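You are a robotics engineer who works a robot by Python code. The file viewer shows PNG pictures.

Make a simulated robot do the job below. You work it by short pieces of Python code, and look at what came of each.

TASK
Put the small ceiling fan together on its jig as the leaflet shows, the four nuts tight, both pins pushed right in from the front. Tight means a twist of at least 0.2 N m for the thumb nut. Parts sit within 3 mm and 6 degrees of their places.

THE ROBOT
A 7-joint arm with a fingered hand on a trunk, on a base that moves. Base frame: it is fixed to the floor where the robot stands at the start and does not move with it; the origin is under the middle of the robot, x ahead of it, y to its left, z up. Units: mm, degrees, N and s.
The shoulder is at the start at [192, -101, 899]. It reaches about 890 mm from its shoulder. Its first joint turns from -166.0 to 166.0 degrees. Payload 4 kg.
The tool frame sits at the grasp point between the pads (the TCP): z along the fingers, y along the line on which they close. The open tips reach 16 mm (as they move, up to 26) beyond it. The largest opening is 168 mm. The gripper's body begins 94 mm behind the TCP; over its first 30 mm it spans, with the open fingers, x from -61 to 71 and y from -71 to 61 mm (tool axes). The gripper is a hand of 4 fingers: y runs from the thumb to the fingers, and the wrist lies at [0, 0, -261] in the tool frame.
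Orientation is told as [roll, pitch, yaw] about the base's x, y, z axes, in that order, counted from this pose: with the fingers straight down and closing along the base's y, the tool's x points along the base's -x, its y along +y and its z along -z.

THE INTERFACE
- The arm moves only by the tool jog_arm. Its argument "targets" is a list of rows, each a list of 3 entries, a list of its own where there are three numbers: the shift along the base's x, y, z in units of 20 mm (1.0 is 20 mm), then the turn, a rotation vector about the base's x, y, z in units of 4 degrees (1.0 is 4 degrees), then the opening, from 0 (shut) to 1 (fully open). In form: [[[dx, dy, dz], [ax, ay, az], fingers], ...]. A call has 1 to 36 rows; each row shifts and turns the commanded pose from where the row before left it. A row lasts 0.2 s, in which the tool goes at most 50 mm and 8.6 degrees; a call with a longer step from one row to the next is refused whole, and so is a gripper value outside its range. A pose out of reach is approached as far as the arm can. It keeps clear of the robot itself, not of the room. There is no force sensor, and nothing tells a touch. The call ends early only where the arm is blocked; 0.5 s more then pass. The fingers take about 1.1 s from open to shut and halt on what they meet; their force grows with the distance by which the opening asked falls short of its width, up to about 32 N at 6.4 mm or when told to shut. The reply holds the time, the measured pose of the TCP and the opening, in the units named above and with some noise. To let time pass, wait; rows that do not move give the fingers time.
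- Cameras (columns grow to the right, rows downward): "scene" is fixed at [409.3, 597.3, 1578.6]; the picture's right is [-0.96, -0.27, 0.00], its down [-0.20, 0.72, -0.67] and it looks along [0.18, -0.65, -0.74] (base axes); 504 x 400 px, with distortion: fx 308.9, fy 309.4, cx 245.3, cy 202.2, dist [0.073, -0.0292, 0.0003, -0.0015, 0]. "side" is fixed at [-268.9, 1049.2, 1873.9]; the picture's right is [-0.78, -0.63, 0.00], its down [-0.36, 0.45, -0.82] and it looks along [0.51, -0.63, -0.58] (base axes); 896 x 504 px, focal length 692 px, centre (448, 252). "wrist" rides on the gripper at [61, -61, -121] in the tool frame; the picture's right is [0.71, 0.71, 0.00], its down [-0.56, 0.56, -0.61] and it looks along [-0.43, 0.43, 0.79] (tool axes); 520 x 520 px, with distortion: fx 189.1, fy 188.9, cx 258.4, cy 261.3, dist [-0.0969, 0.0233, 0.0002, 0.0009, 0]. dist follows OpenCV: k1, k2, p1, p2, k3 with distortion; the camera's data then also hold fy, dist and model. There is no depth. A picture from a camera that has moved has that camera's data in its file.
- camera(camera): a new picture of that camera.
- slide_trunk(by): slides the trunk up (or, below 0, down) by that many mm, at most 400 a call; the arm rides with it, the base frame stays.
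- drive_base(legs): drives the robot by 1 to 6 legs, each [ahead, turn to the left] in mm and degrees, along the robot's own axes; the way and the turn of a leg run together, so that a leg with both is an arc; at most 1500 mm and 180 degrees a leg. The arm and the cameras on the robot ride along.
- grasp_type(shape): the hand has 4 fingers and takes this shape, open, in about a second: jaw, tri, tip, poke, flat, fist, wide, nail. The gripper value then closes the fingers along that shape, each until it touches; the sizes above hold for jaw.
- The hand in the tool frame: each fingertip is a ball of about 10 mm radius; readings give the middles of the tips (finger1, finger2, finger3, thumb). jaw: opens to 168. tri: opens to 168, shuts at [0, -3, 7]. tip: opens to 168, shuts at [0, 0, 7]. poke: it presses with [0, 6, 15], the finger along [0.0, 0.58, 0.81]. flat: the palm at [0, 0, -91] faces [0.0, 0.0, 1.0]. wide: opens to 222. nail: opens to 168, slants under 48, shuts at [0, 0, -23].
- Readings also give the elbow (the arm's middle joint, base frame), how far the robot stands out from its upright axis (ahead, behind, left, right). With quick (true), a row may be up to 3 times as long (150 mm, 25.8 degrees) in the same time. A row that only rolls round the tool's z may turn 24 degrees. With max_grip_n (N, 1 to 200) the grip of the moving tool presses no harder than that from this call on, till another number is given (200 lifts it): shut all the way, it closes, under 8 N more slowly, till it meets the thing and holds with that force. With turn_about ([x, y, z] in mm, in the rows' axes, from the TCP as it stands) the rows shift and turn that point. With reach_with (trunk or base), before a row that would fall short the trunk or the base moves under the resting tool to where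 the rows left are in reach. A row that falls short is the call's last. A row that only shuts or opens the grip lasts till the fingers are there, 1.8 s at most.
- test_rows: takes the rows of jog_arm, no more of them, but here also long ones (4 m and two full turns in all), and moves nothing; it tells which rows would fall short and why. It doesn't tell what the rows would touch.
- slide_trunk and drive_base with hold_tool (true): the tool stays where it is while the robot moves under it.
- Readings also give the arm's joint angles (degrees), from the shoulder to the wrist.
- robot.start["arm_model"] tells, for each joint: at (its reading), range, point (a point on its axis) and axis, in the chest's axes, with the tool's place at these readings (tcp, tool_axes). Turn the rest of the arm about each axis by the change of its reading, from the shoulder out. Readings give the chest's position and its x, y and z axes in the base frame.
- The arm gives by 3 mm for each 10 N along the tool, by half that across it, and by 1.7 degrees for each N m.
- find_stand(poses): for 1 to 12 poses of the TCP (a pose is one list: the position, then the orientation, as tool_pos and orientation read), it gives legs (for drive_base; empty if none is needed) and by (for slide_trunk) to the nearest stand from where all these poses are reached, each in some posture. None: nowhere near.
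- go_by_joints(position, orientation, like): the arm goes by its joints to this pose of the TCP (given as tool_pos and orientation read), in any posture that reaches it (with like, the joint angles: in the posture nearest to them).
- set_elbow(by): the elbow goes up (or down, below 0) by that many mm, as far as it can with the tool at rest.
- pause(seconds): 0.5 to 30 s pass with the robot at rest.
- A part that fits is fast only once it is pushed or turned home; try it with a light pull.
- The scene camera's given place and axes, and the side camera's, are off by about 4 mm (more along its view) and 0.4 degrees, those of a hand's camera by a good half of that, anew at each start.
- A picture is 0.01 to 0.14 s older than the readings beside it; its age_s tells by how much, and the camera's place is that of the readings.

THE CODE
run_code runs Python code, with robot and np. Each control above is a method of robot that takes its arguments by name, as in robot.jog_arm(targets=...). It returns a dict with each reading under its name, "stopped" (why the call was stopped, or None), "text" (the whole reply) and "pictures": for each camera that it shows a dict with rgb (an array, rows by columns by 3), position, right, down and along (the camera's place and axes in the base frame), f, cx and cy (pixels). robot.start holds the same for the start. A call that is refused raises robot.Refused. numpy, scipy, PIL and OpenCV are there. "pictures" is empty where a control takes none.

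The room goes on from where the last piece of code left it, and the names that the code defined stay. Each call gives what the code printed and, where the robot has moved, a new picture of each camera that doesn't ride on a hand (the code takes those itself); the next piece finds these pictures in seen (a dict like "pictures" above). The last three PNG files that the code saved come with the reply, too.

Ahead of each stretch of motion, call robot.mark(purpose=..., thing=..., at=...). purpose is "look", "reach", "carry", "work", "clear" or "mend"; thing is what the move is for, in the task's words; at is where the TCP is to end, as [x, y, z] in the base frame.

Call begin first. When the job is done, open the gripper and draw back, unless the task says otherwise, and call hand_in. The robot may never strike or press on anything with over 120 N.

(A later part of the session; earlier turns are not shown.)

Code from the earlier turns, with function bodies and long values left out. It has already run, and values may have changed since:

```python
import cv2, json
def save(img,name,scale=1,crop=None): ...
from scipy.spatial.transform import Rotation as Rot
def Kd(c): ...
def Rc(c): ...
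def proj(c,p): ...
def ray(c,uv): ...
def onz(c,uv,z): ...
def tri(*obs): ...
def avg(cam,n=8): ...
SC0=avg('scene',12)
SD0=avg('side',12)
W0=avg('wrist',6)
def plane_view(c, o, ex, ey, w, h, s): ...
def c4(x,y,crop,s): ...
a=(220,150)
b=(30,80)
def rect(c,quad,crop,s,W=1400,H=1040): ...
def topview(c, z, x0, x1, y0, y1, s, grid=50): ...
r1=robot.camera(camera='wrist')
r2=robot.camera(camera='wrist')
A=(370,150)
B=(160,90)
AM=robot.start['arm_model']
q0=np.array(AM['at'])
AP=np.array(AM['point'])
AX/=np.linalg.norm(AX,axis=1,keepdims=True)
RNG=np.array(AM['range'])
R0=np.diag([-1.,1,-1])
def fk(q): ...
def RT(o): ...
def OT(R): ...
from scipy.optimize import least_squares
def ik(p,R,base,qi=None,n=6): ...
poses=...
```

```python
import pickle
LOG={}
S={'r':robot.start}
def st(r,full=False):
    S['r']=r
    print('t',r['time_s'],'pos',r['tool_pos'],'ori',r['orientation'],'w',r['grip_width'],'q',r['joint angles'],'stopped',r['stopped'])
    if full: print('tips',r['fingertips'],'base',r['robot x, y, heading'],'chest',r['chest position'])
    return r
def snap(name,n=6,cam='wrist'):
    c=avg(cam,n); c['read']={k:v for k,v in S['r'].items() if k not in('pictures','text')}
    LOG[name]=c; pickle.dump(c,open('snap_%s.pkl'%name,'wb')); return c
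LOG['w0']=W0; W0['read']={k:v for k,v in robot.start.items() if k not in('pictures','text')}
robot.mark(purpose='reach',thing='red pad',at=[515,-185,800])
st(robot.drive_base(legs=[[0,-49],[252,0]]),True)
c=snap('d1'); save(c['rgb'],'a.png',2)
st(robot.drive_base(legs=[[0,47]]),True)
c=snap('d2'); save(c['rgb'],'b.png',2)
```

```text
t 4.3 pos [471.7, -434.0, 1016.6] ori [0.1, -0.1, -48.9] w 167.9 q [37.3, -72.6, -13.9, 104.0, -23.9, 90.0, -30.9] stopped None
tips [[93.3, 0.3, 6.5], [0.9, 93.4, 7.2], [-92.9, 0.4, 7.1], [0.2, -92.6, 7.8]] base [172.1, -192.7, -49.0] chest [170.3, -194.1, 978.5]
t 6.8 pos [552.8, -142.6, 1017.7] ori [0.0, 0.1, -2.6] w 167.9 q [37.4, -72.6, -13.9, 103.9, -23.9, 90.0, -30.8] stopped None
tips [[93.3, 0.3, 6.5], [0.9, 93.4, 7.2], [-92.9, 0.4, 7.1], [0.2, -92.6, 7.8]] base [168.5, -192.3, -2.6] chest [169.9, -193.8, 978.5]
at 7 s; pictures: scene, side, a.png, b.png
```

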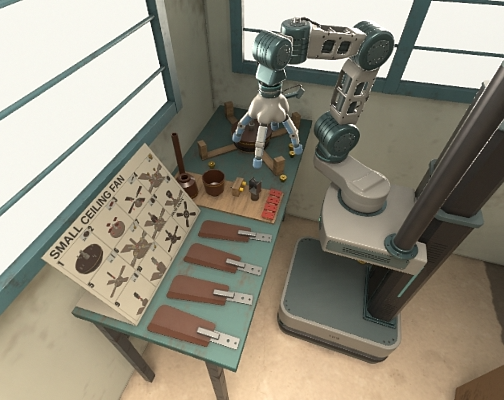

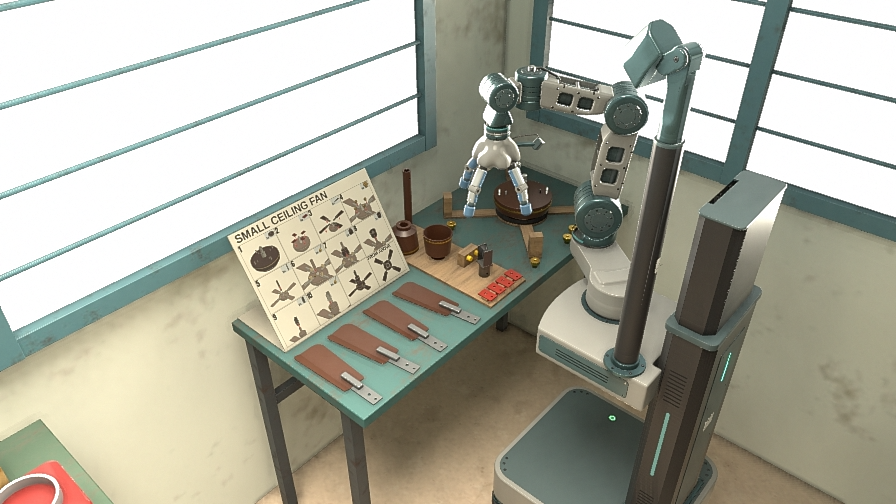

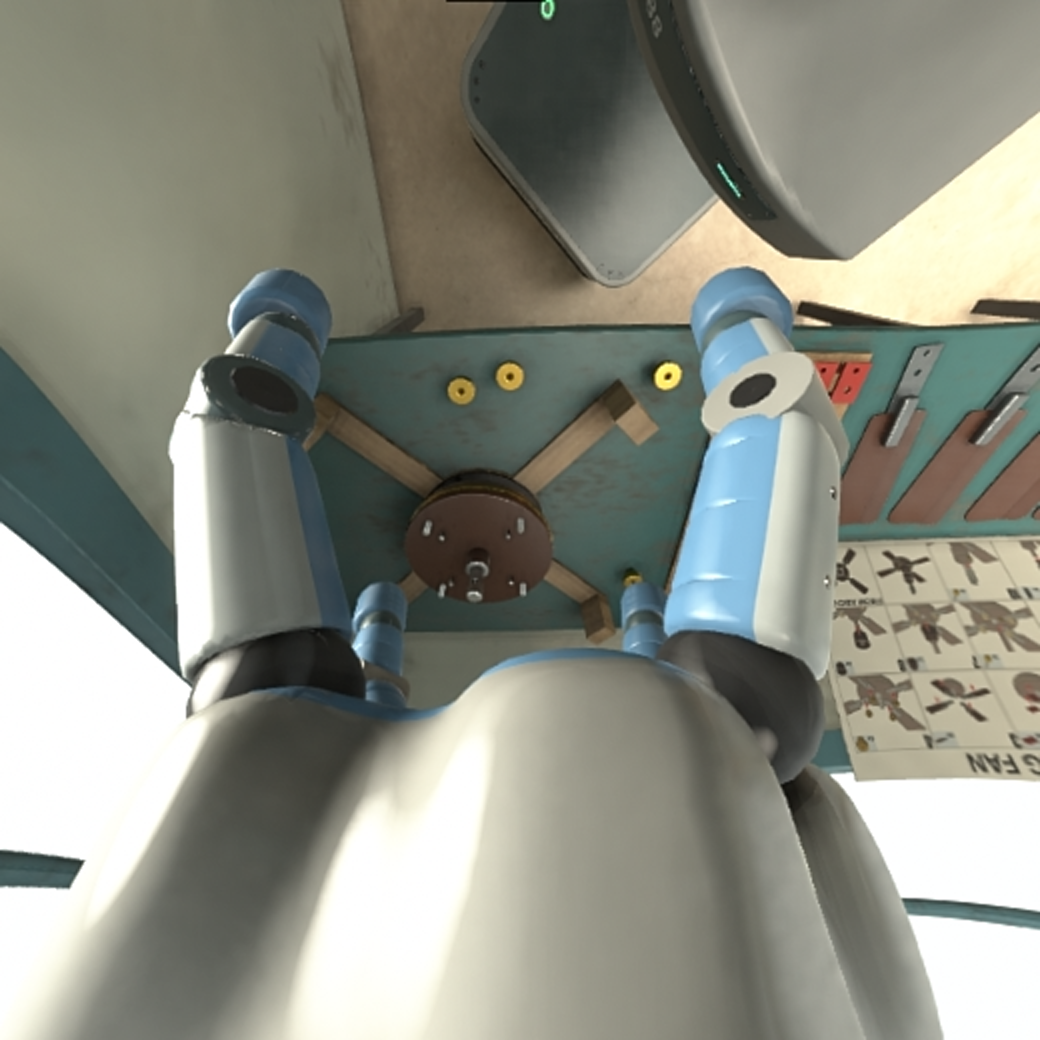

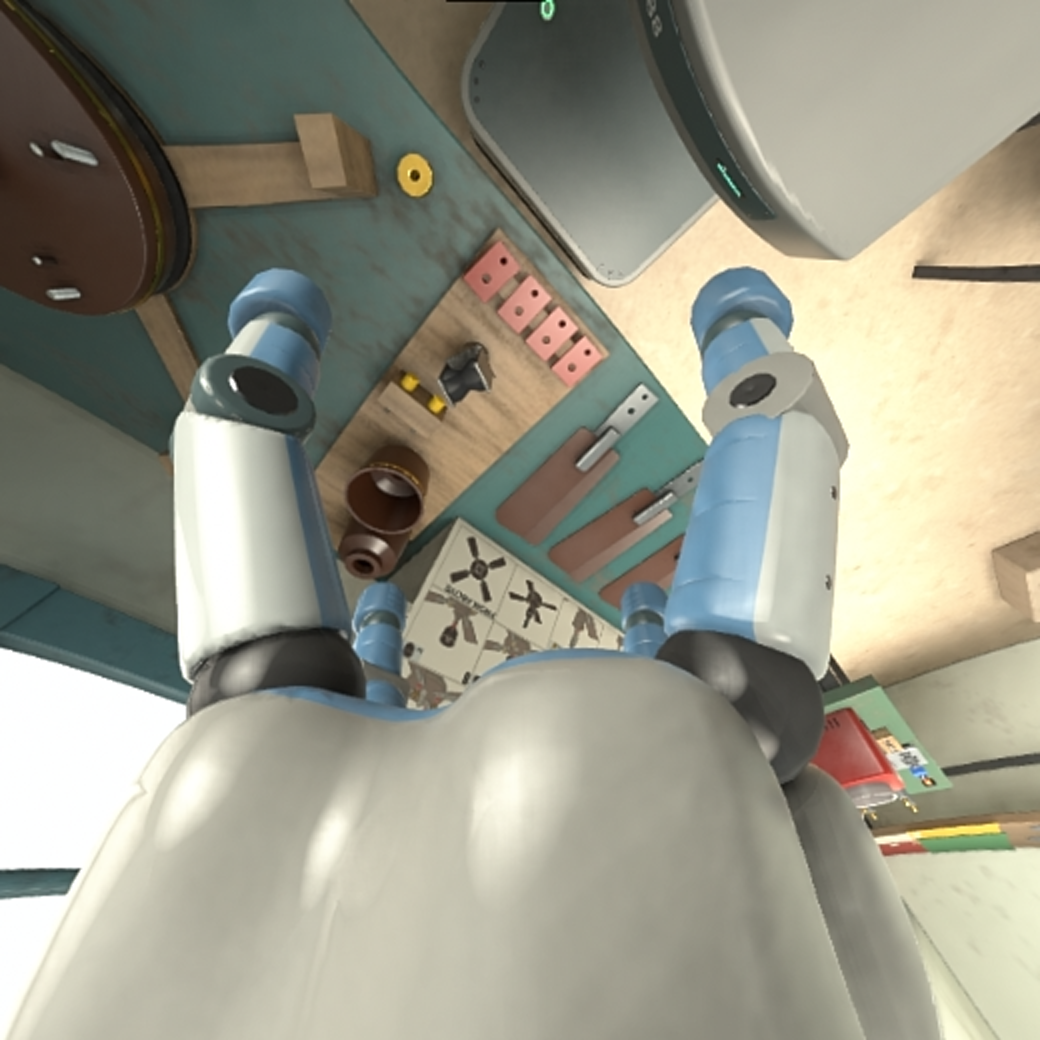

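```python
save(LOG['d2']['rgb'],'a.png',7,(180,100,330,230))
SD1=snap('sd1',10,'side'); SC1=snap('sc1',10,'scene')
save(SD1['rgb'],'b.png',8,(440,170,600,320))
save(np.hstack([topview(LOG['d2'],775,470,680,-220,-40,4,10),topview(LOG['w0'],775,470,680,-220,-40,4,0)]),'c.png')
```

```text
at 7 s; pictures: a.png, b.png, c.png
```

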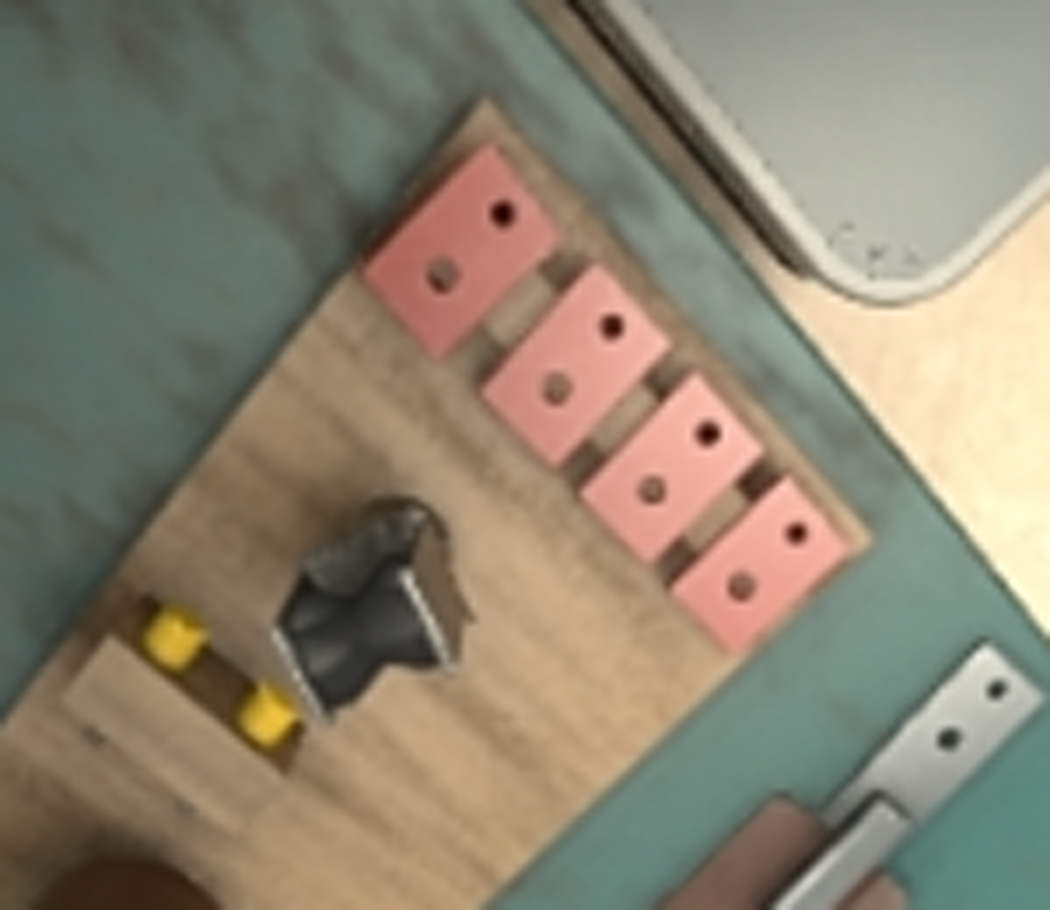

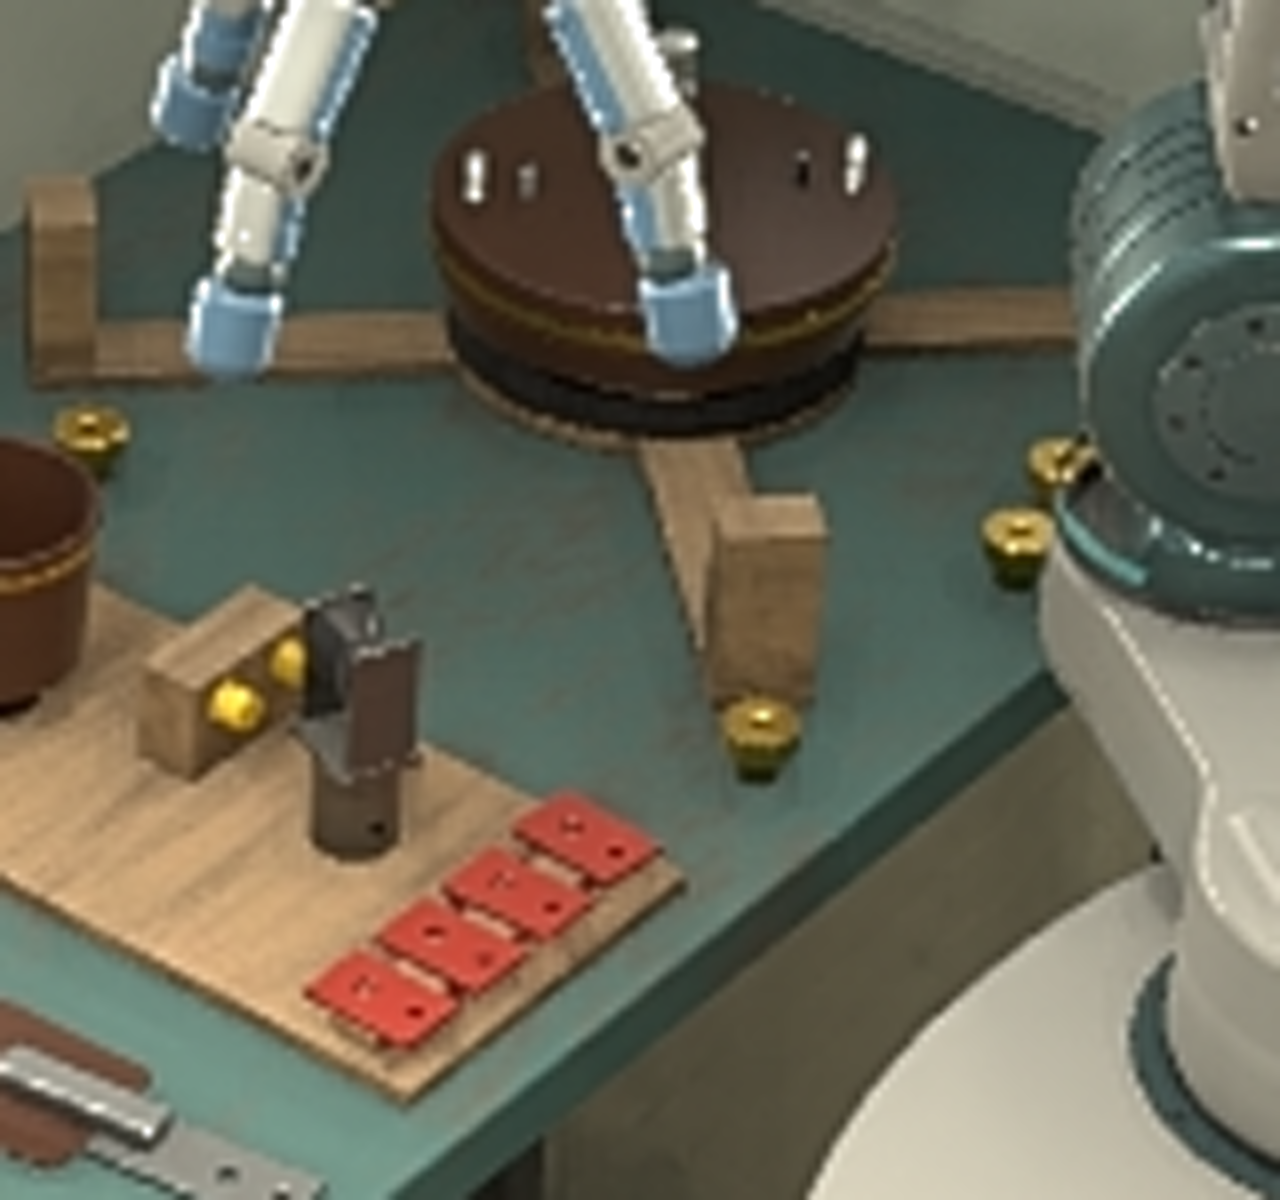

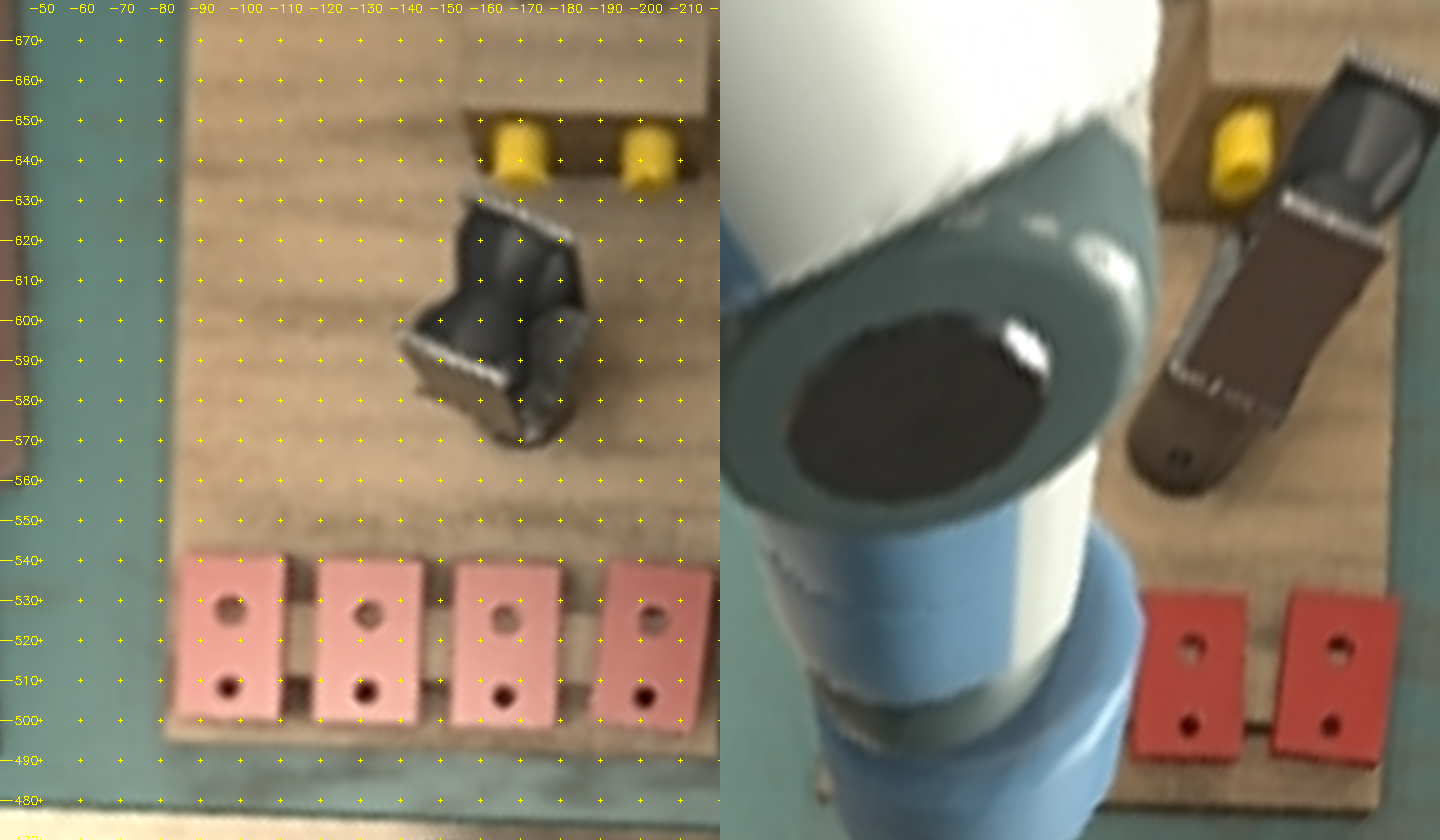

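```python
def zoom(c,crop,s,step=10):
    x0,y0,x1,y1=crop
    im=cv2.resize(c['rgb'][y0:y1,x0:x1],None,fx=s,fy=s,interpolation=cv2.INTER_CUBIC).copy()
    for x in range((x0//step+1)*step,x1,step):
        u=int((x-x0+.5)*s); cv2.line(im,(u,0),(u,8),(0,255,255),1); cv2.putText(im,str(x),(u-12,20),0,.38,(0,255,255),1)
    for y in range((y0//step+1)*step,y1,step):
        v=int((y-y0+.5)*s); cv2.line(im,(0,v),(8,v),(0,255,255),1); cv2.putText(im,str(y),(10,v+4),0,.38,(0,255,255),1)
    return im
def blob(c,uv,r=4,dark=True,it=3,ch=None):
    g=c['rgb'].astype(float); g=g.mean(2) if ch is None else g@np.array(ch,float)
    u,v=uv
    for i in range(it):
        x0,y0=int(round(u)),int(round(v)); R=int(np.ceil(r))+2
        p=cv2.getRectSubPix(g.astype(np.float32),(2*R+1,2*R+1),(float(u),float(v)))
        yy,xx=np.mgrid[-R:R+1,-R:R+1]; d=np.hypot(xx,yy)
        bg=np.median(p[(d>r-.7)&(d<=r+.7)])
        w=(bg-p) if dark else (p-bg); w=np.where(d<=r,w,0); m=w.max(); w=np.clip(w-0.15*m,0,0.6*m)
        u+=(w*xx).sum()/w.sum(); v+=(w*yy).sum()/w.sum()
    return np.array([u,v])
save(zoom(LOG['d1'],(150,160,480,330),4,20),'a.png')
save(zoom(LOG['w0'],(0,30,310,330),4,20),'b.png')
save(zoom(LOG['d2'],(0,40,350,300),4,20),'c.png')
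```

```text
at 7 s; pictures: a.png, b.png, c.png
```

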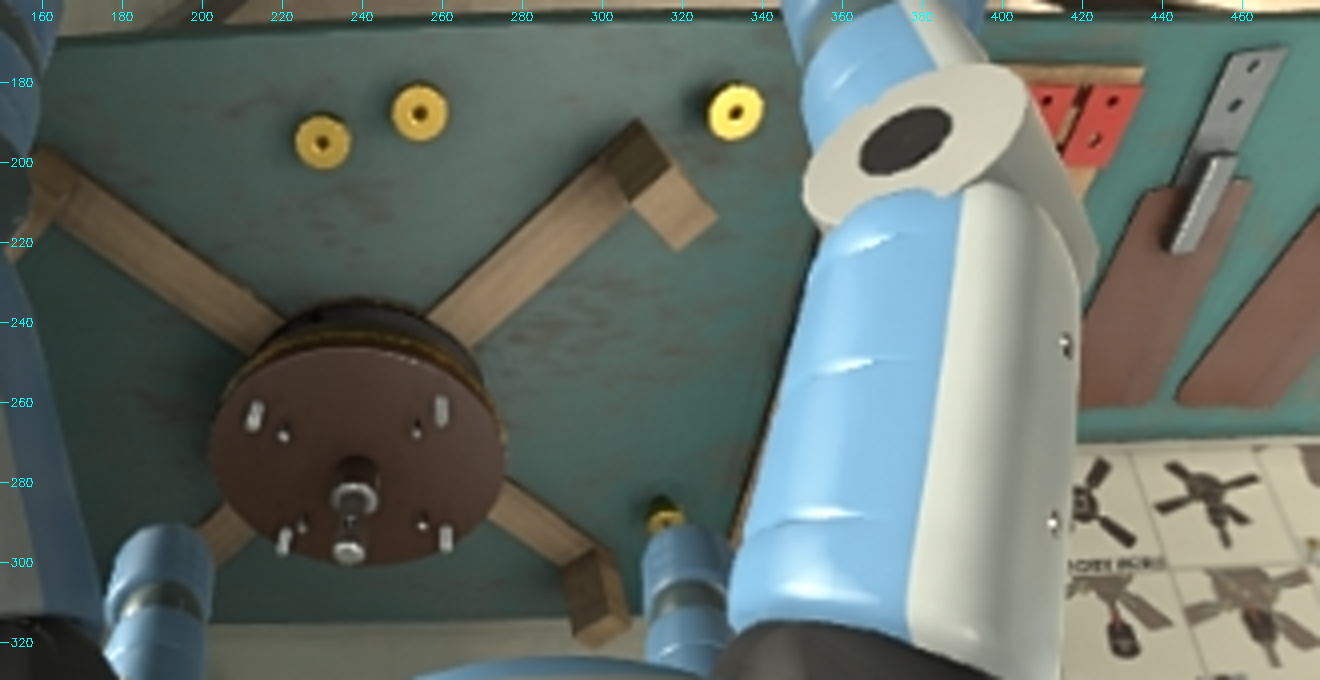

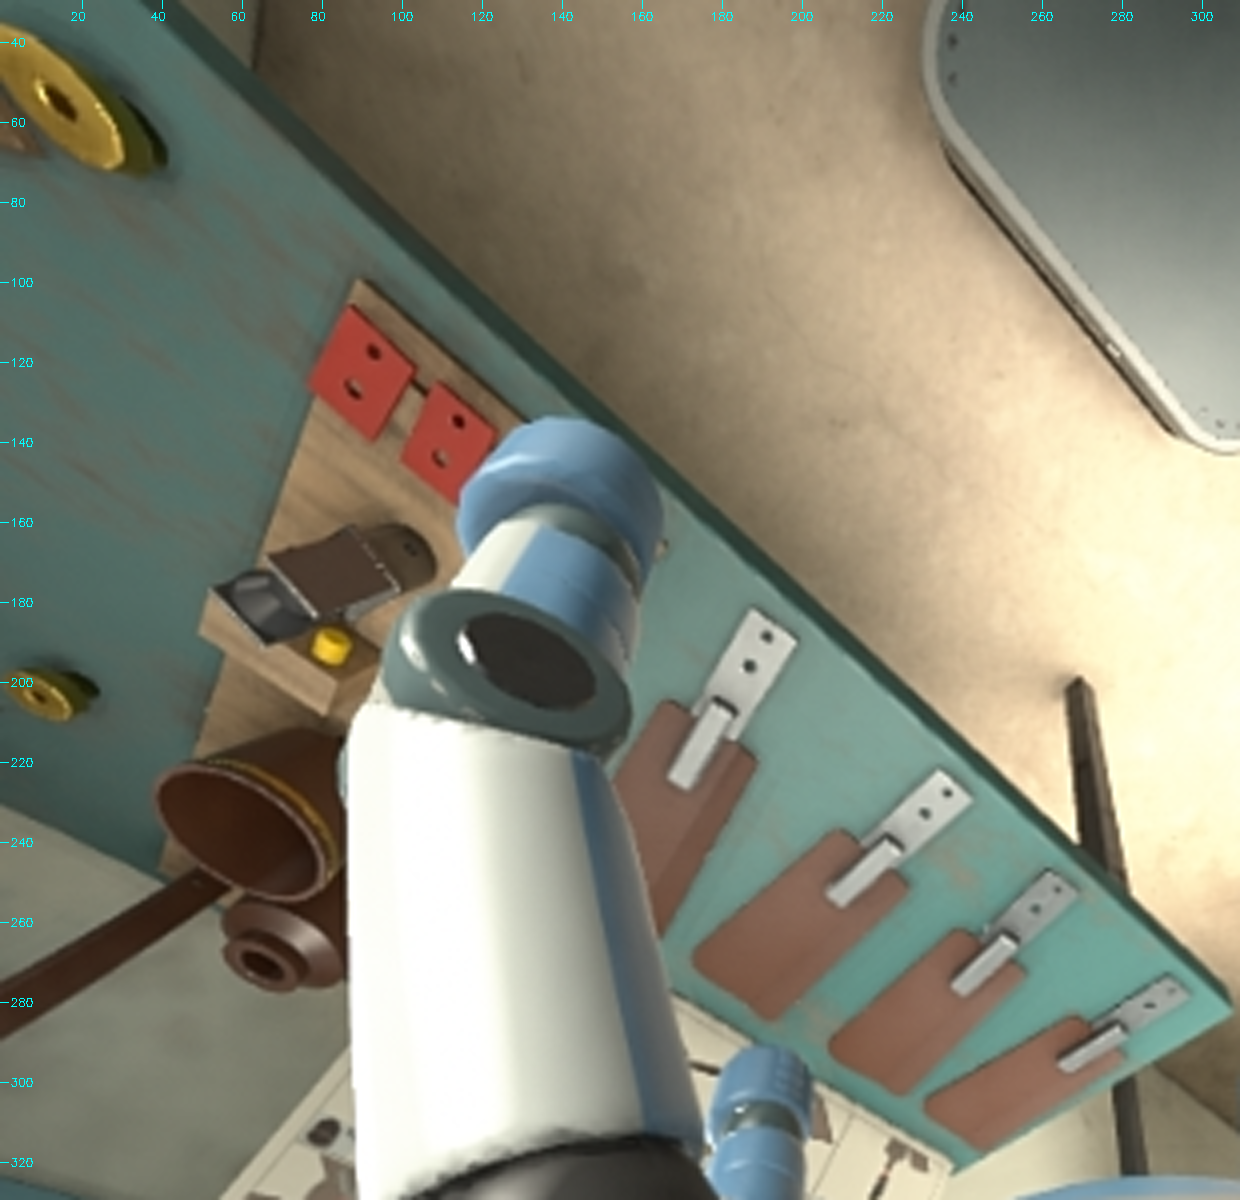

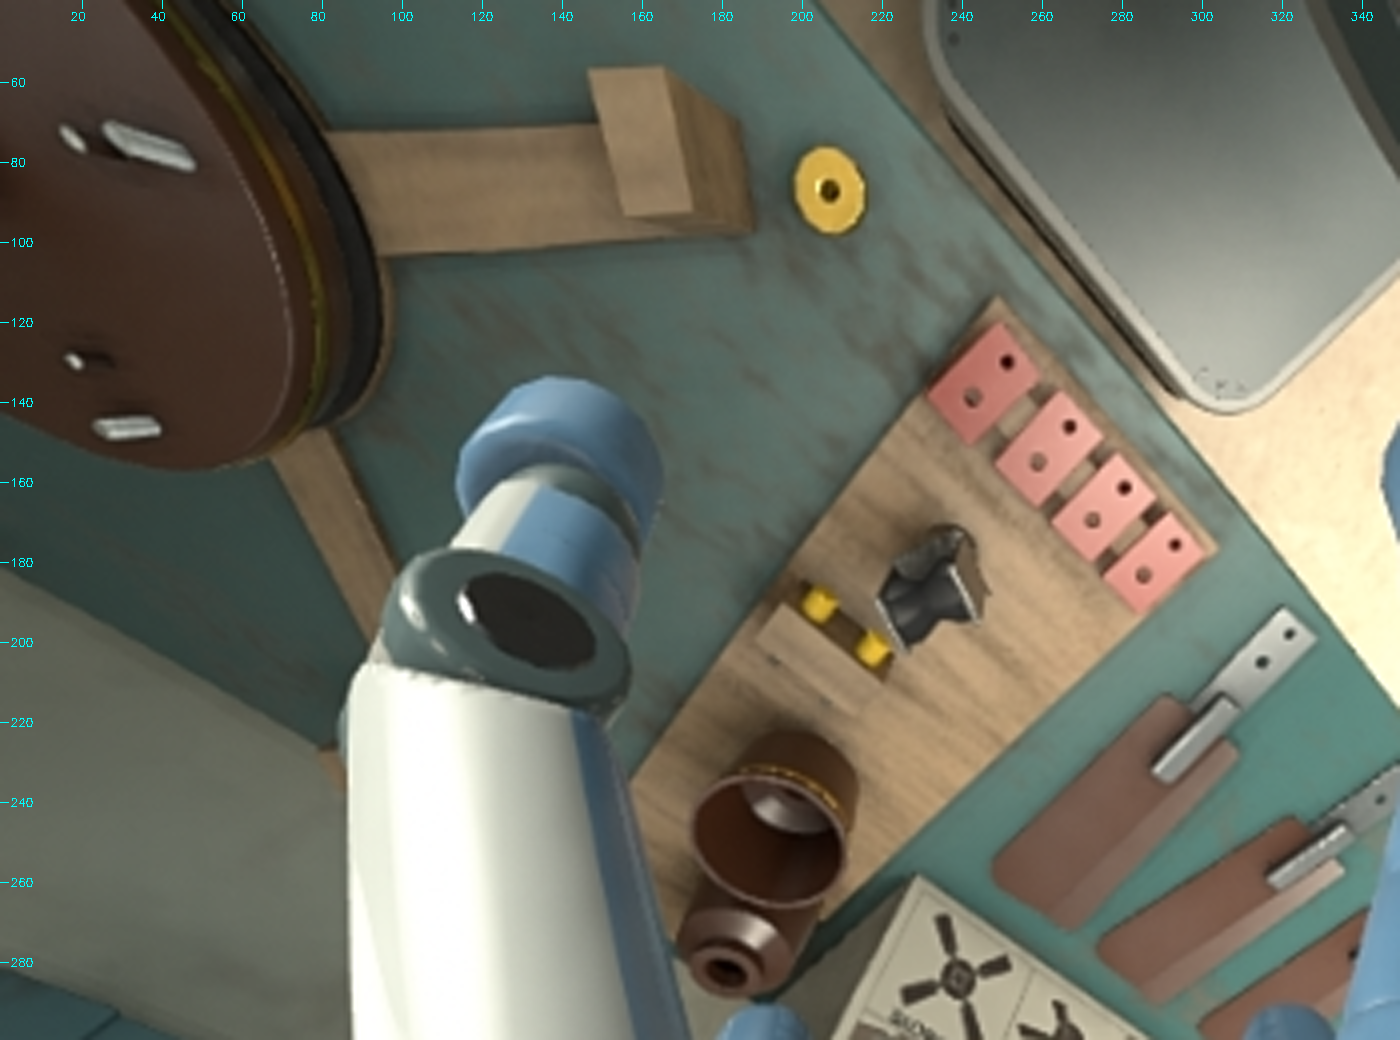

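```python
OBS={}
def ob(view,name,uv,refine=None,sig=0.3):
    c=LOG[view]
    if refine: uv=blob(c,uv,refine)
    OBS.setdefault(name,{})[view]=(np.array(uv,float),sig)
def o4(view,off,s,d):
    for n,v in d.items():
        ob(view,n,c4(v[0],v[1],off,s),v[2] if len(v)>2 else None,0.25 if len(v)>2 else 0.5)
o4('d1',(150,160),4,{'nutA':(323,143,3.5),'nutB':(420,113,3.5),'nutD':(736,113,3.5),'p4s':(1112,101,2.5),'p3s':(1046,101,2.3),'b1s':(1253,66,2.5),'b1l':(1236,105,2.8),'post1a':(669,168),'post1b':(718,216),'post1c':(680,250),'post1d':(632,203),'board1':(1146,68),'sNL':(441,420),'sFL':(446,545),'gNL':(417,433),'gFL':(422,525)})
o4('w0',(0,30),4,{'nutD':(60,100),'p1s':(373,351,3.2),'p1l':(353,388),'p2s':(458,421,3.2),'p2l':(440,458),'b1s':(767,636,2.8),'b1l':(749,666,3),'b2s':(947,793,2.5),'b2l':(925,813,2.7),'board0':(358,278),'pinL':(330,647),'can':(262,963),'p1c1':(352,304),'p1c2':(417,372),'p1c3':(374,442),'p1c4':(308,382),'blk':(328,713)})
o4('d2',(0,40),4,{'nutD':(829,190,4),'p1s':(1007,362,3),'p1l':(972,397),'p2s':(1069,427,3),'p2l':(1038,461),'p3s':(1124,488,3),'p4s':(1175,544,3),'b1s':(1289,634,2.8),'b1l':(1262,662,3),'b2l':(1380,799,2.5),'board0':(997,295),'board1':(1219,548),'pinL':(874,650),'can':(724,968),'post1a':(664,67),'post1b':(692,210),'post1c':(623,216),'post1d':(588,69),'sNL':(112,130),'sFL':(100,428),'gNL':(68,133),'gFL':(73,359),'p1c1':(1001,321),'p1c2':(1040,380),'p1c3':(970,446),'p1c4':(927,395)})
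for n,d in OBS.items():
    if len(d)>1: print(n,*tri(*[(LOG[v],uv) for v,(uv,s) in d.items()]))
```

```text
nutD [ 505.9 -290.1  762. ] [2.8, 0.8, 2.1]
p4s [506.8 -91.3 757.8] [2.3, 2.3]
p3s [ 505.6 -127.4  758.1] [2.4, 2.4]
b1s [496.4  -9.1 744.1] [3.0, 1.2, 2.0]
b1l [516.3  -7.  744.2] [2.8, 1.1, 1.8]
post1a [ 513.3 -334.7  810.1] [1.6, 1.6]
post1b [ 537.9 -309.9  811.9] [2.6, 2.6]
post1c [ 553.9 -326.4  813.7] [3.0, 3.0]
post1d [ 528.7 -350.8  812.7] [2.3, 2.3]
board1 [493.6 -71.1 747.4] [2.2, 2.2]
sNL [ 639.5 -444.8  825.4] [2.4, 2.4]
sFL [ 742.2 -448.3  823.3] [3.5, 3.5]
gNL [ 653.  -458.8  818.8] [2.3, 2.3]
gFL [ 728.1 -461.9  816.8] [2.1, 2.1]
p1s [ 506.2 -201.3  759.5] [0.2, 0.2]
p1l [ 526.1 -203.8  759.4] [0.3, 0.3]
p2s [ 506.5 -164.6  758.6] [0.2, 0.2]
p2l [ 526.1 -165.1  759.7] [0.0, 0.0]
b2l [521.6 118.  741.5] [0.1, 0.1]
board0 [ 490.8 -221.   745.9] [0.2, 0.2]
pinL [ 640.1 -169.5  777.7] [0.2, 0.2]
can [ 838.9 -129.   821.8] [0.8, 0.8]
p1c1 [ 496.4 -213.3  757.9] [0.5, 0.5]
p1c2 [ 501.8 -186.3  756.6] [0.2, 0.2]
p1c3 [ 542.2 -191.7  757.2] [0.0, 0.0]
p1c4 [ 538.2 -219.1  758.8] [0.7, 0.7]
at 7 s; pictures: none, as the robot has not moved
```

```python
o4('d2',(180,100),7,{'shNR':(405,572),'shNL':(452,668),'shFR':(277,628),'shFL':(325,718)})
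o4('w0',(0,30),4,{'shNR':(270,561),'shNL':(318,615),'shFR':(216,591),'shFL':(268,644)})
for n in ['shNR','shNL','shFR','shFL','blk']:
    d=OBS[n]
    if len(d)>1: print(n,*tri(*[(LOG[v],uv) for v,(uv,s) in d.items()]))
st(robot.grasp_type(shape='tip'),True)
c=snap('d3'); save(c['rgb'],'a.png',2)
c=snap('sd2',8,'side'); save(c['rgb'],'b.png',6,(420,100,590,250))
```

```text
shNR [ 569.9 -171.1  833. ] [0.6, 0.6]
shNL [ 578.9 -149.8  833.7] [0.1, 0.1]
shFR [ 599.  -185.1  832.9] [0.4, 0.4]
shFL [ 609.  -164.1  832. ] [0.3, 0.3]
t 7.7 pos [552.8, -143.1, 1017.6] ori [0.1, 0.1, -2.7] w 167.9 q [37.4, -72.7, -13.8, 103.9, -23.9, 89.9, -30.8] stopped None
tips [[121.2, 0.7, -10.0], [0.9, 93.4, 7.2], [-121.9, -0.5, -9.7], [0.2, -92.6, 7.8]] base [168.5, -192.3, -2.7] chest [170.0, -193.7, 978.5]
at 8 s; pictures: scene, side, a.png, b.png
```

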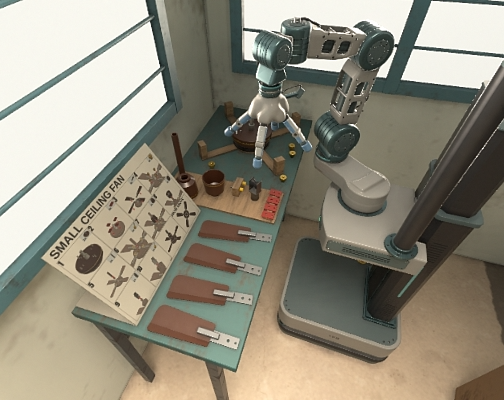

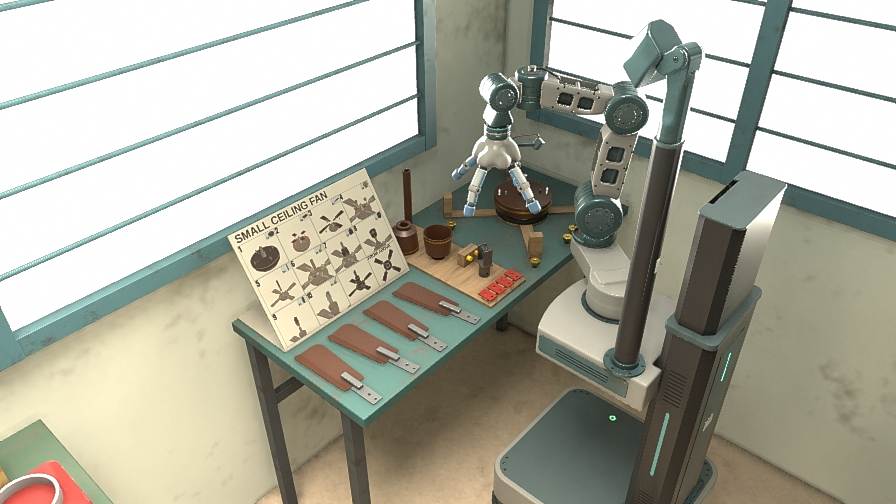

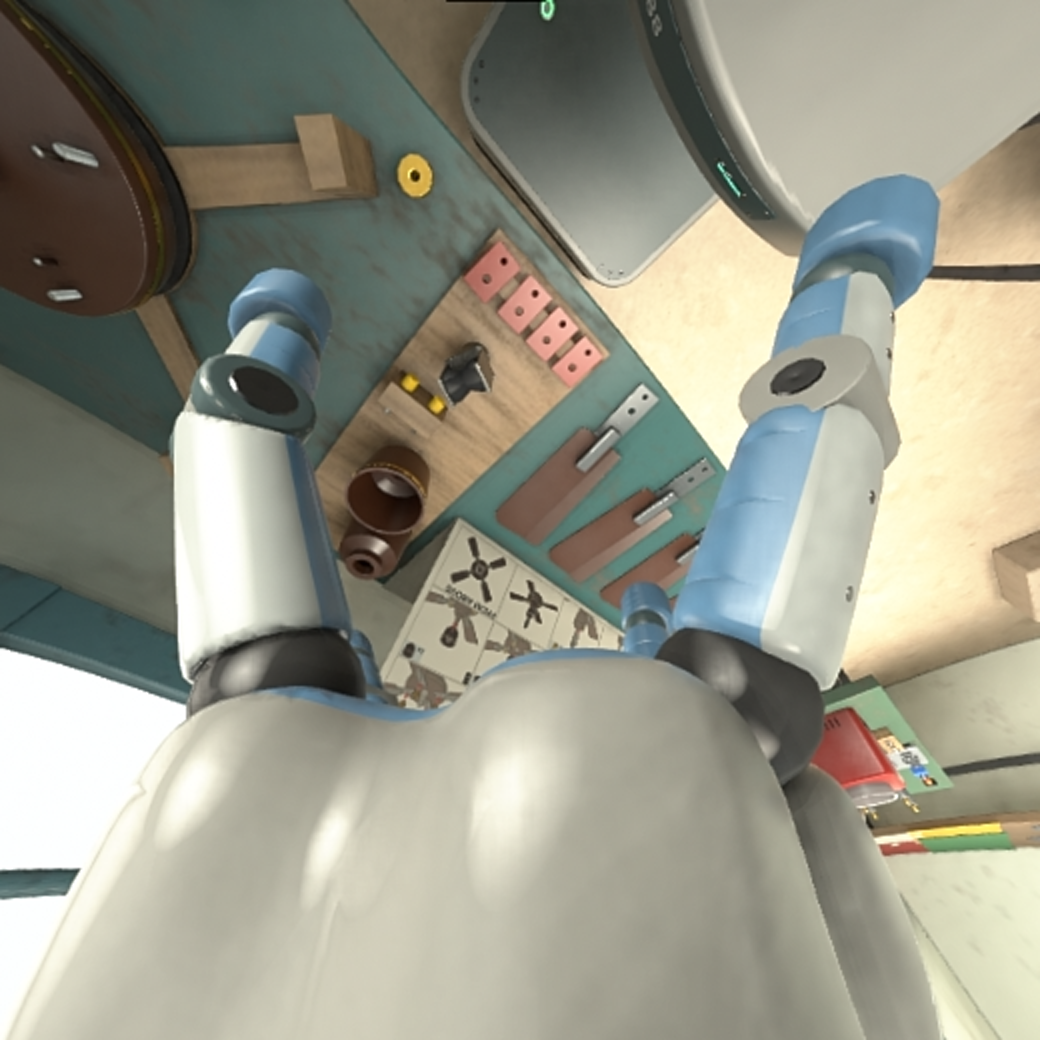

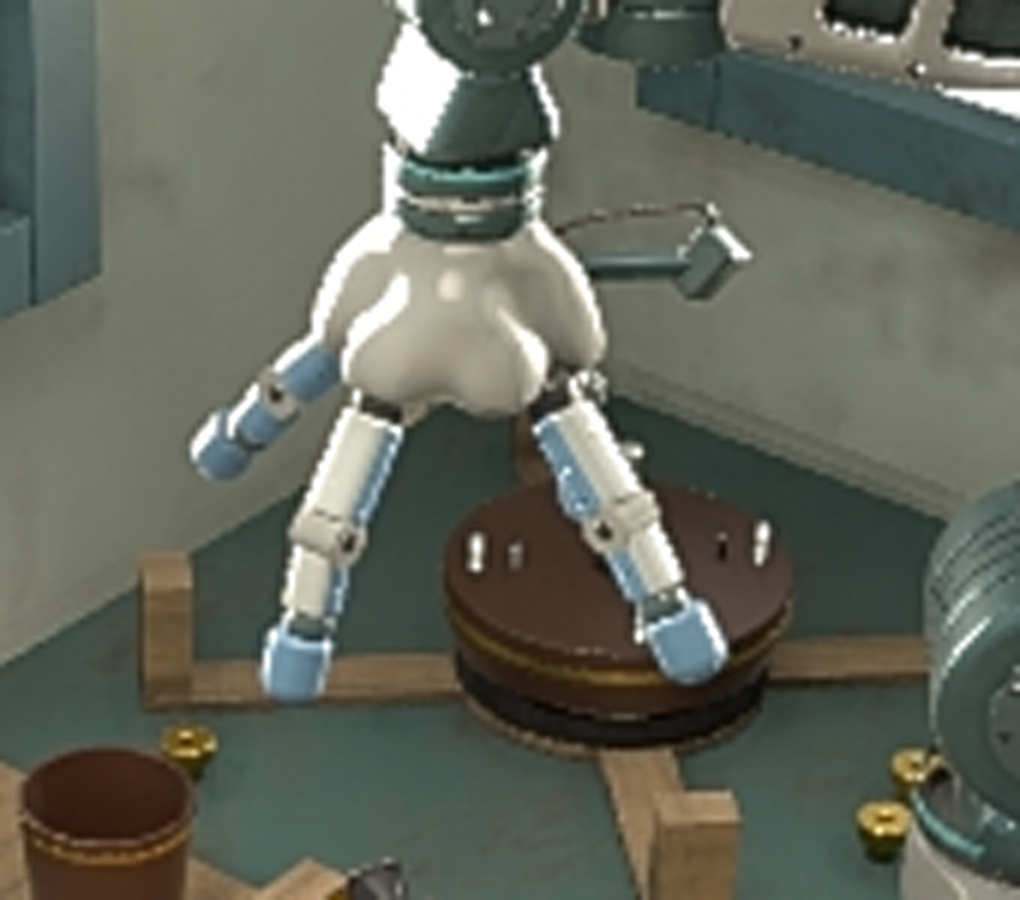

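```python
from scipy.spatial.transform import Slerp
C={'p':np.array([552.8,-142.9,1017.6]),'R':RT([0.05,0.1,-2.65]),'g':1.0}
def RZ(a): return Rot.from_euler('z',a,degrees=True).as_matrix()
def RV(ax,a): 
    ax=np.array(ax,float); return Rot.from_rotvec(ax/np.linalg.norm(ax)*np.radians(a)).as_matrix()
def plan(wps,v=36,w=7.5,ease=True,smooth=1):
    # wps: list of dict(p=, R= or yaw= (relative turn about base z), g= mm); v mm/row, w deg/row
    P=[C['p'].copy()]; Rs=[C['R'].copy()]; G=[C['g']]; segs=[]
    for k in wps:
        p=np.array(k.get('p',P[-1]),float) if 'd' not in k else P[-1]+np.array(k['d'],float)
        if 'turn' in k: rv=np.array([0,0,np.radians(k['turn'])])
        elif 'R' in k: rv=Rot.from_matrix(k['R']@Rs[-1].T).as_rotvec()
        else: rv=np.zeros(3)
        g=k['g']/168. if 'g' in k else G[-1]
        T=max(np.linalg.norm(p-P[-1])/k.get('v',v),np.degrees(np.linalg.norm(rv))/k.get('w',w),k.get('n',0),1e-3)
        segs.append((P[-1],p,Rs[-1],rv,G[-1],g,T)); P.append(p); Rs.append(Rot.from_rotvec(rv).as_matrix()@Rs[-1]); G.append(g)
    T=sum(s[-1] for s in segs)
    if ease and T>1.5:
        n=int(np.ceil(T+1.0)); wt=np.ones(n); wt[0]=wt[-1]=.5
    else: n=int(np.ceil(T-1e-6)); n=max(n,1); wt=np.ones(n)
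    ts=np.cumsum(wt)/wt.sum()*T
    def at(t):
        for i,s in enumerate(segs):
            if t<=s[-1]+1e-9 or i==len(segs)-1:
                u=min(t/s[-1],1); return s[0]+(s[1]-s[0])*u, Rot.from_rotvec(s[3]*u).as_matrix()@s[2], s[4]+(s[5]-s[4])*u
            t-=s[-1]
    rows=[]; p0,R0_=C['p'],C['R']; seq=[]
    for t in ts:
        p,R,g=at(t)
        rows.append([[float(x) for x in (p-p0)/20],[float(x) for x in np.degrees(Rot.from_matrix(R@R0_.T).as_rotvec())/4],float(np.clip(g,0,1))]); p0,R0_=p,R; seq.append((p,R,g))
    return rows,seq
def test(wps,**k):
    rows,seq=plan(wps,**k); print(len(rows),robot.test_rows(targets=rows[:36])['text'])
def go(wps,v=36,w=7.5,ease=True,quiet=False,**kw):
    if isinstance(wps,dict): wps=[wps]
    rows,seq=plan(wps,v,w,ease)
    for i in range(0,len(rows),36):
        r=robot.jog_arm(targets=rows[i:i+36],**kw)
        C['p'],C['R'],C['g']=seq[min(i+36,len(rows))-1]; S['r']=r
        if r['stopped']: print('STOPPED',r['text']); break
    e=np.array(r['tool_pos'])-C['p']; er=np.degrees(Rot.from_matrix(RT(r['orientation'])@C['R'].T).as_rotvec())
    if not quiet: print('t',r['time_s'],'pos',r['tool_pos'],'ori',r['orientation'],'err',e,er,'w',r['grip_width'],'q',r['joint angles'],'cz',r['chest position'][2])
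    return r
def tips(): print('tips',S['r']['fingertips'])
def YAW(a): return RT([0,0,a])
robot.mark(purpose='reach',thing='red pad',at=[517,-93,765])
wp=[dict(p=[517,-96,850],R=YAW(-92),g=54)]
test(wp)
r=go(wp); tips(); print(r['text'])
c=snap('a1'); save(c['rgb'],'a.png',2)
c=snap('sd3',8,'side'); save(c['rgb'],'b.png',6,(420,150,590,320))
```

```text
13 every row is in reach
fingertips at the last pose, as now bent (base frame): [[521.0, 27.0, 859.0], [609.0, -98.0, 842.0], [512.0, -215.0, 859.0], [423.0, -91.0, 842.0]]
t 10.9 pos [515.7, -95.3, 849.1] ori [-0.1, 0.0, -92.1] err [-1.3  0.7 -0.9] [ 0.   0.1 -0.1] w 53.4 q [9.8, -59.8, -24.3, 146.8, -0.2, 57.6, 49.6] cz 979.0
tips [[123.4, -0.2, -11.8], [0.4, 31.4, 3.8], [-123.3, 0.6, -11.5], [-0.5, -32.6, 5.1]]
time_s: 10.9
tool_pos: [515.7, -95.3, 849.1]
orientation: [-0.1, 0.0, -92.1]
grip_width: 53.4
shape: tip
fingertips: [[123.4, -0.2, -11.8], [0.4, 31.4, 3.8], [-123.3, 0.6, -11.5], [-0.5, -32.6, 5.1]]
joint angles: [9.8, -59.8, -24.3, 146.8, -0.2, 57.6, 49.6]
elbow: [340.2, -285.2, 1233.3]
joints allow a turn about the tool's z of: [20.0, -220.0]
trunk travel left (down, up): [-463.0, 127.0]
robot x, y, heading: [168.5, -192.3, -2.7]
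stands out: [422.0, 255.0, 267.0, 267.0]
chest position: [170.0, -193.7, 979.0]
chest axes: [[0.9989, -0.0468, -0.0001], [0.0468, 0.9989, 0.0], [0.0001, 0.0, 1.0]]
at 11 s; pictures: scene, side, a.png, b.png
```

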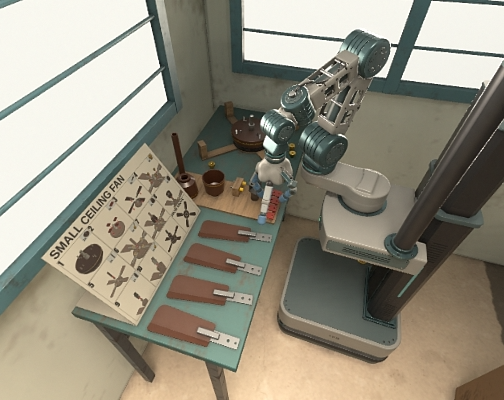

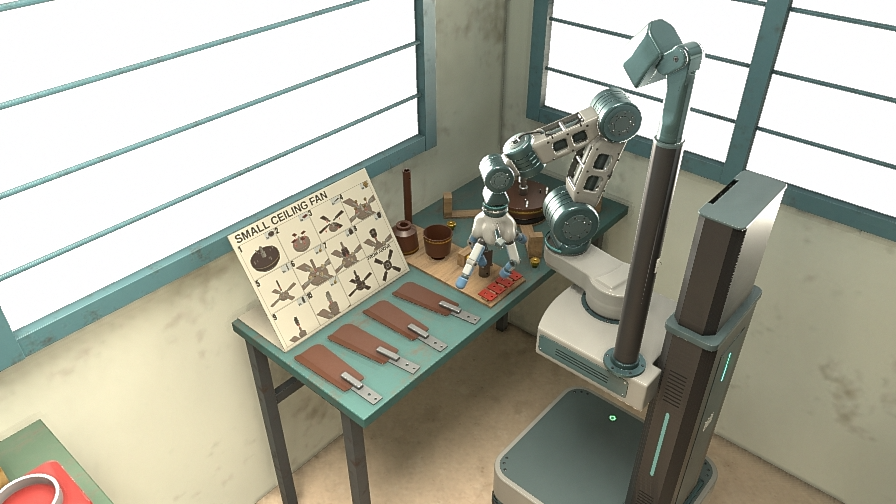

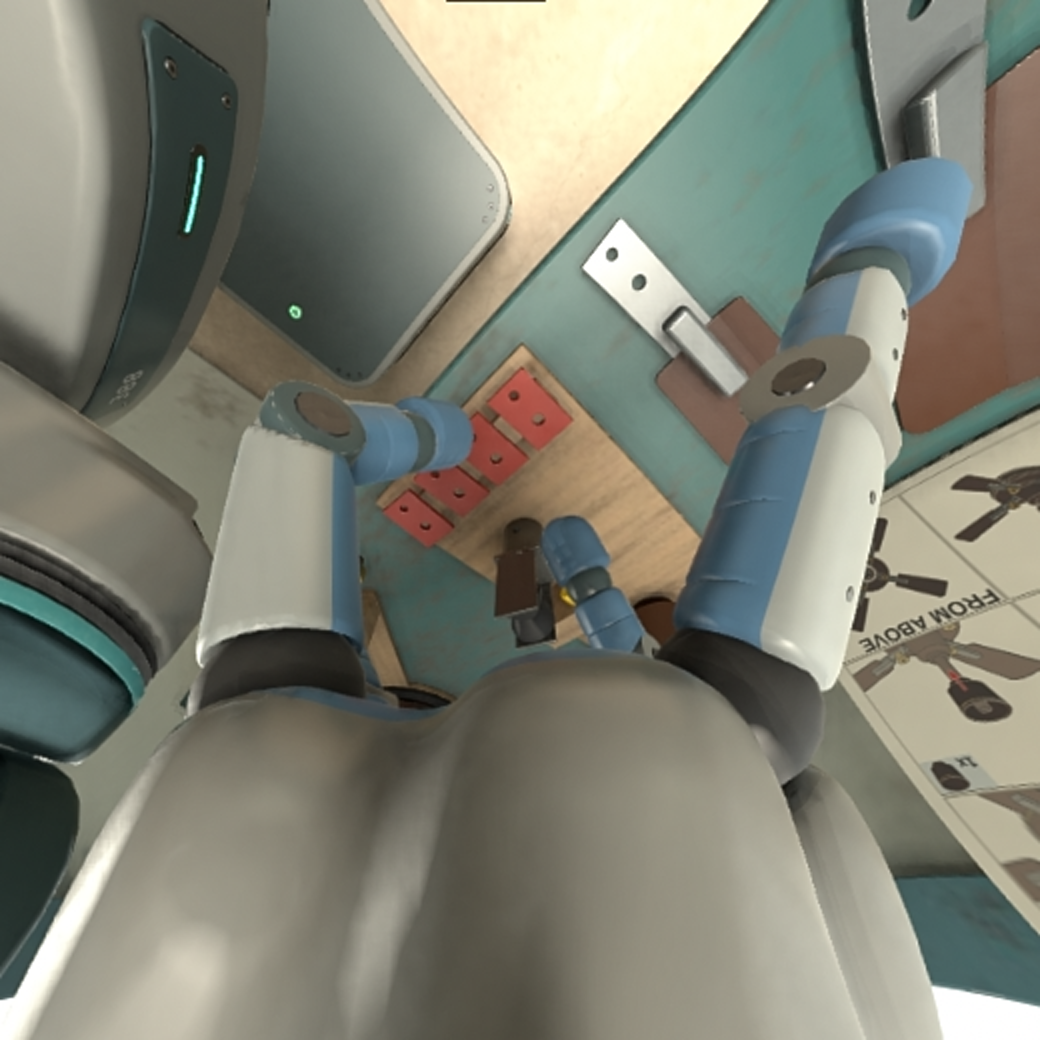

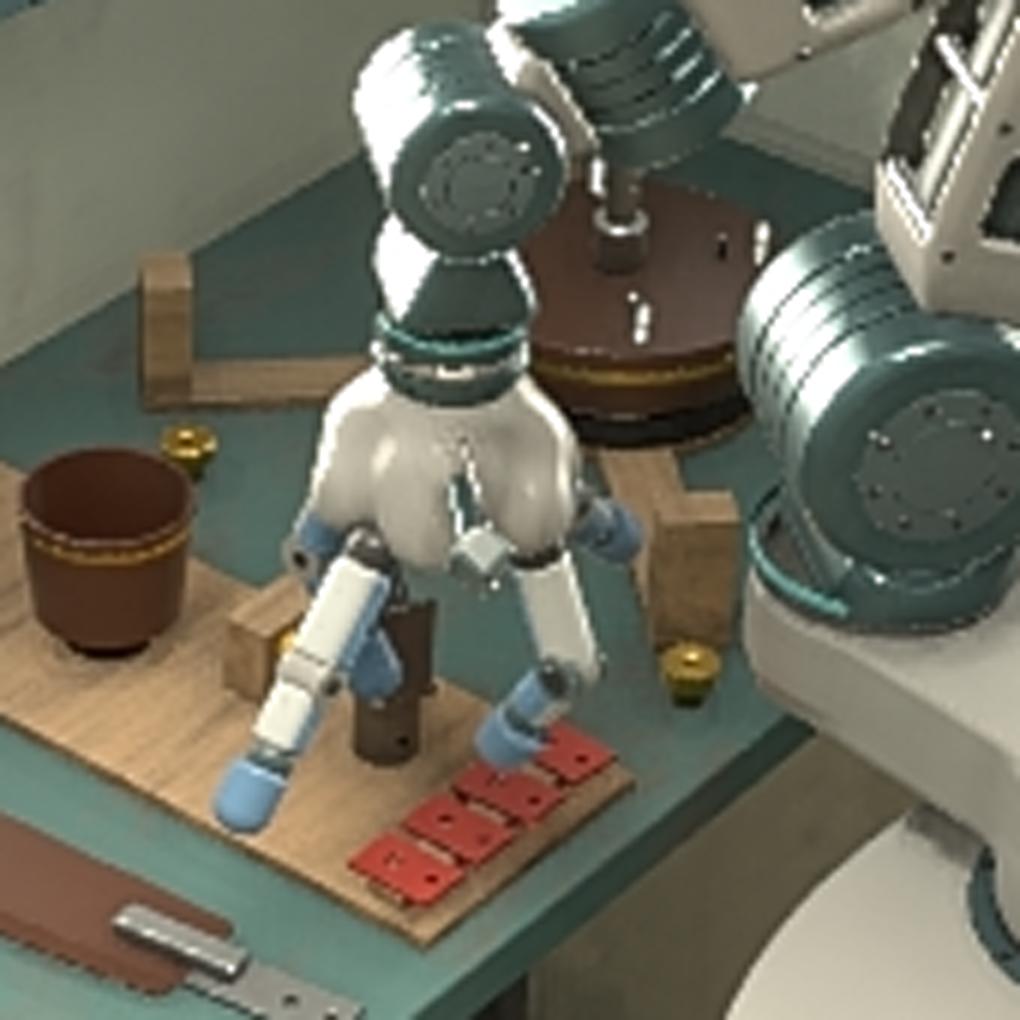

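```python
save(zoom(LOG['a1'],(180,100,390,330),6,10),'a.png')
CAMT=dict(position=np.array([61.,-61,-121]))
def camtool(c):
    r=c['read']; R=RT(r['orientation']); p=np.array(r['tool_pos'])
    return R.T@(c['position']-p), Rc(c)@R
for k in ['w0','d1','d2','d3','a1']:
    t,R=camtool(LOG[k]); print(k,np.round(t,2).tolist(),np.round(R,4).tolist())
```

```text
w0 [61.49, -62.01, -120.4] [[0.7086, 0.7056, -0.0011], [-0.5578, 0.5593, -0.6132], [-0.4321, 0.4352, 0.7899]]
d1 [59.34, -61.97, -120.41] [[0.707, 0.7072, -0.0], [-0.5592, 0.5591, -0.6121], [-0.4329, 0.4328, 0.7908]]
d2 [60.63, -60.5, -119.19] [[0.7071, 0.7071, 0.0007], [-0.5579, 0.5585, -0.6139], [-0.4345, 0.4337, 0.7894]]
d3 [60.52, -60.3, -119.3] [[0.7074, 0.7068, 0.0017], [-0.5577, 0.5597, -0.6129], [-0.4342, 0.4326, 0.7901]]
a1 [59.64, -60.14, -120.3] [[0.7073, 0.7069, 0.0001], [-0.5585, 0.5588, -0.613], [-0.4334, 0.4335, 0.7901]]
at 11 s; pictures: a.png
```

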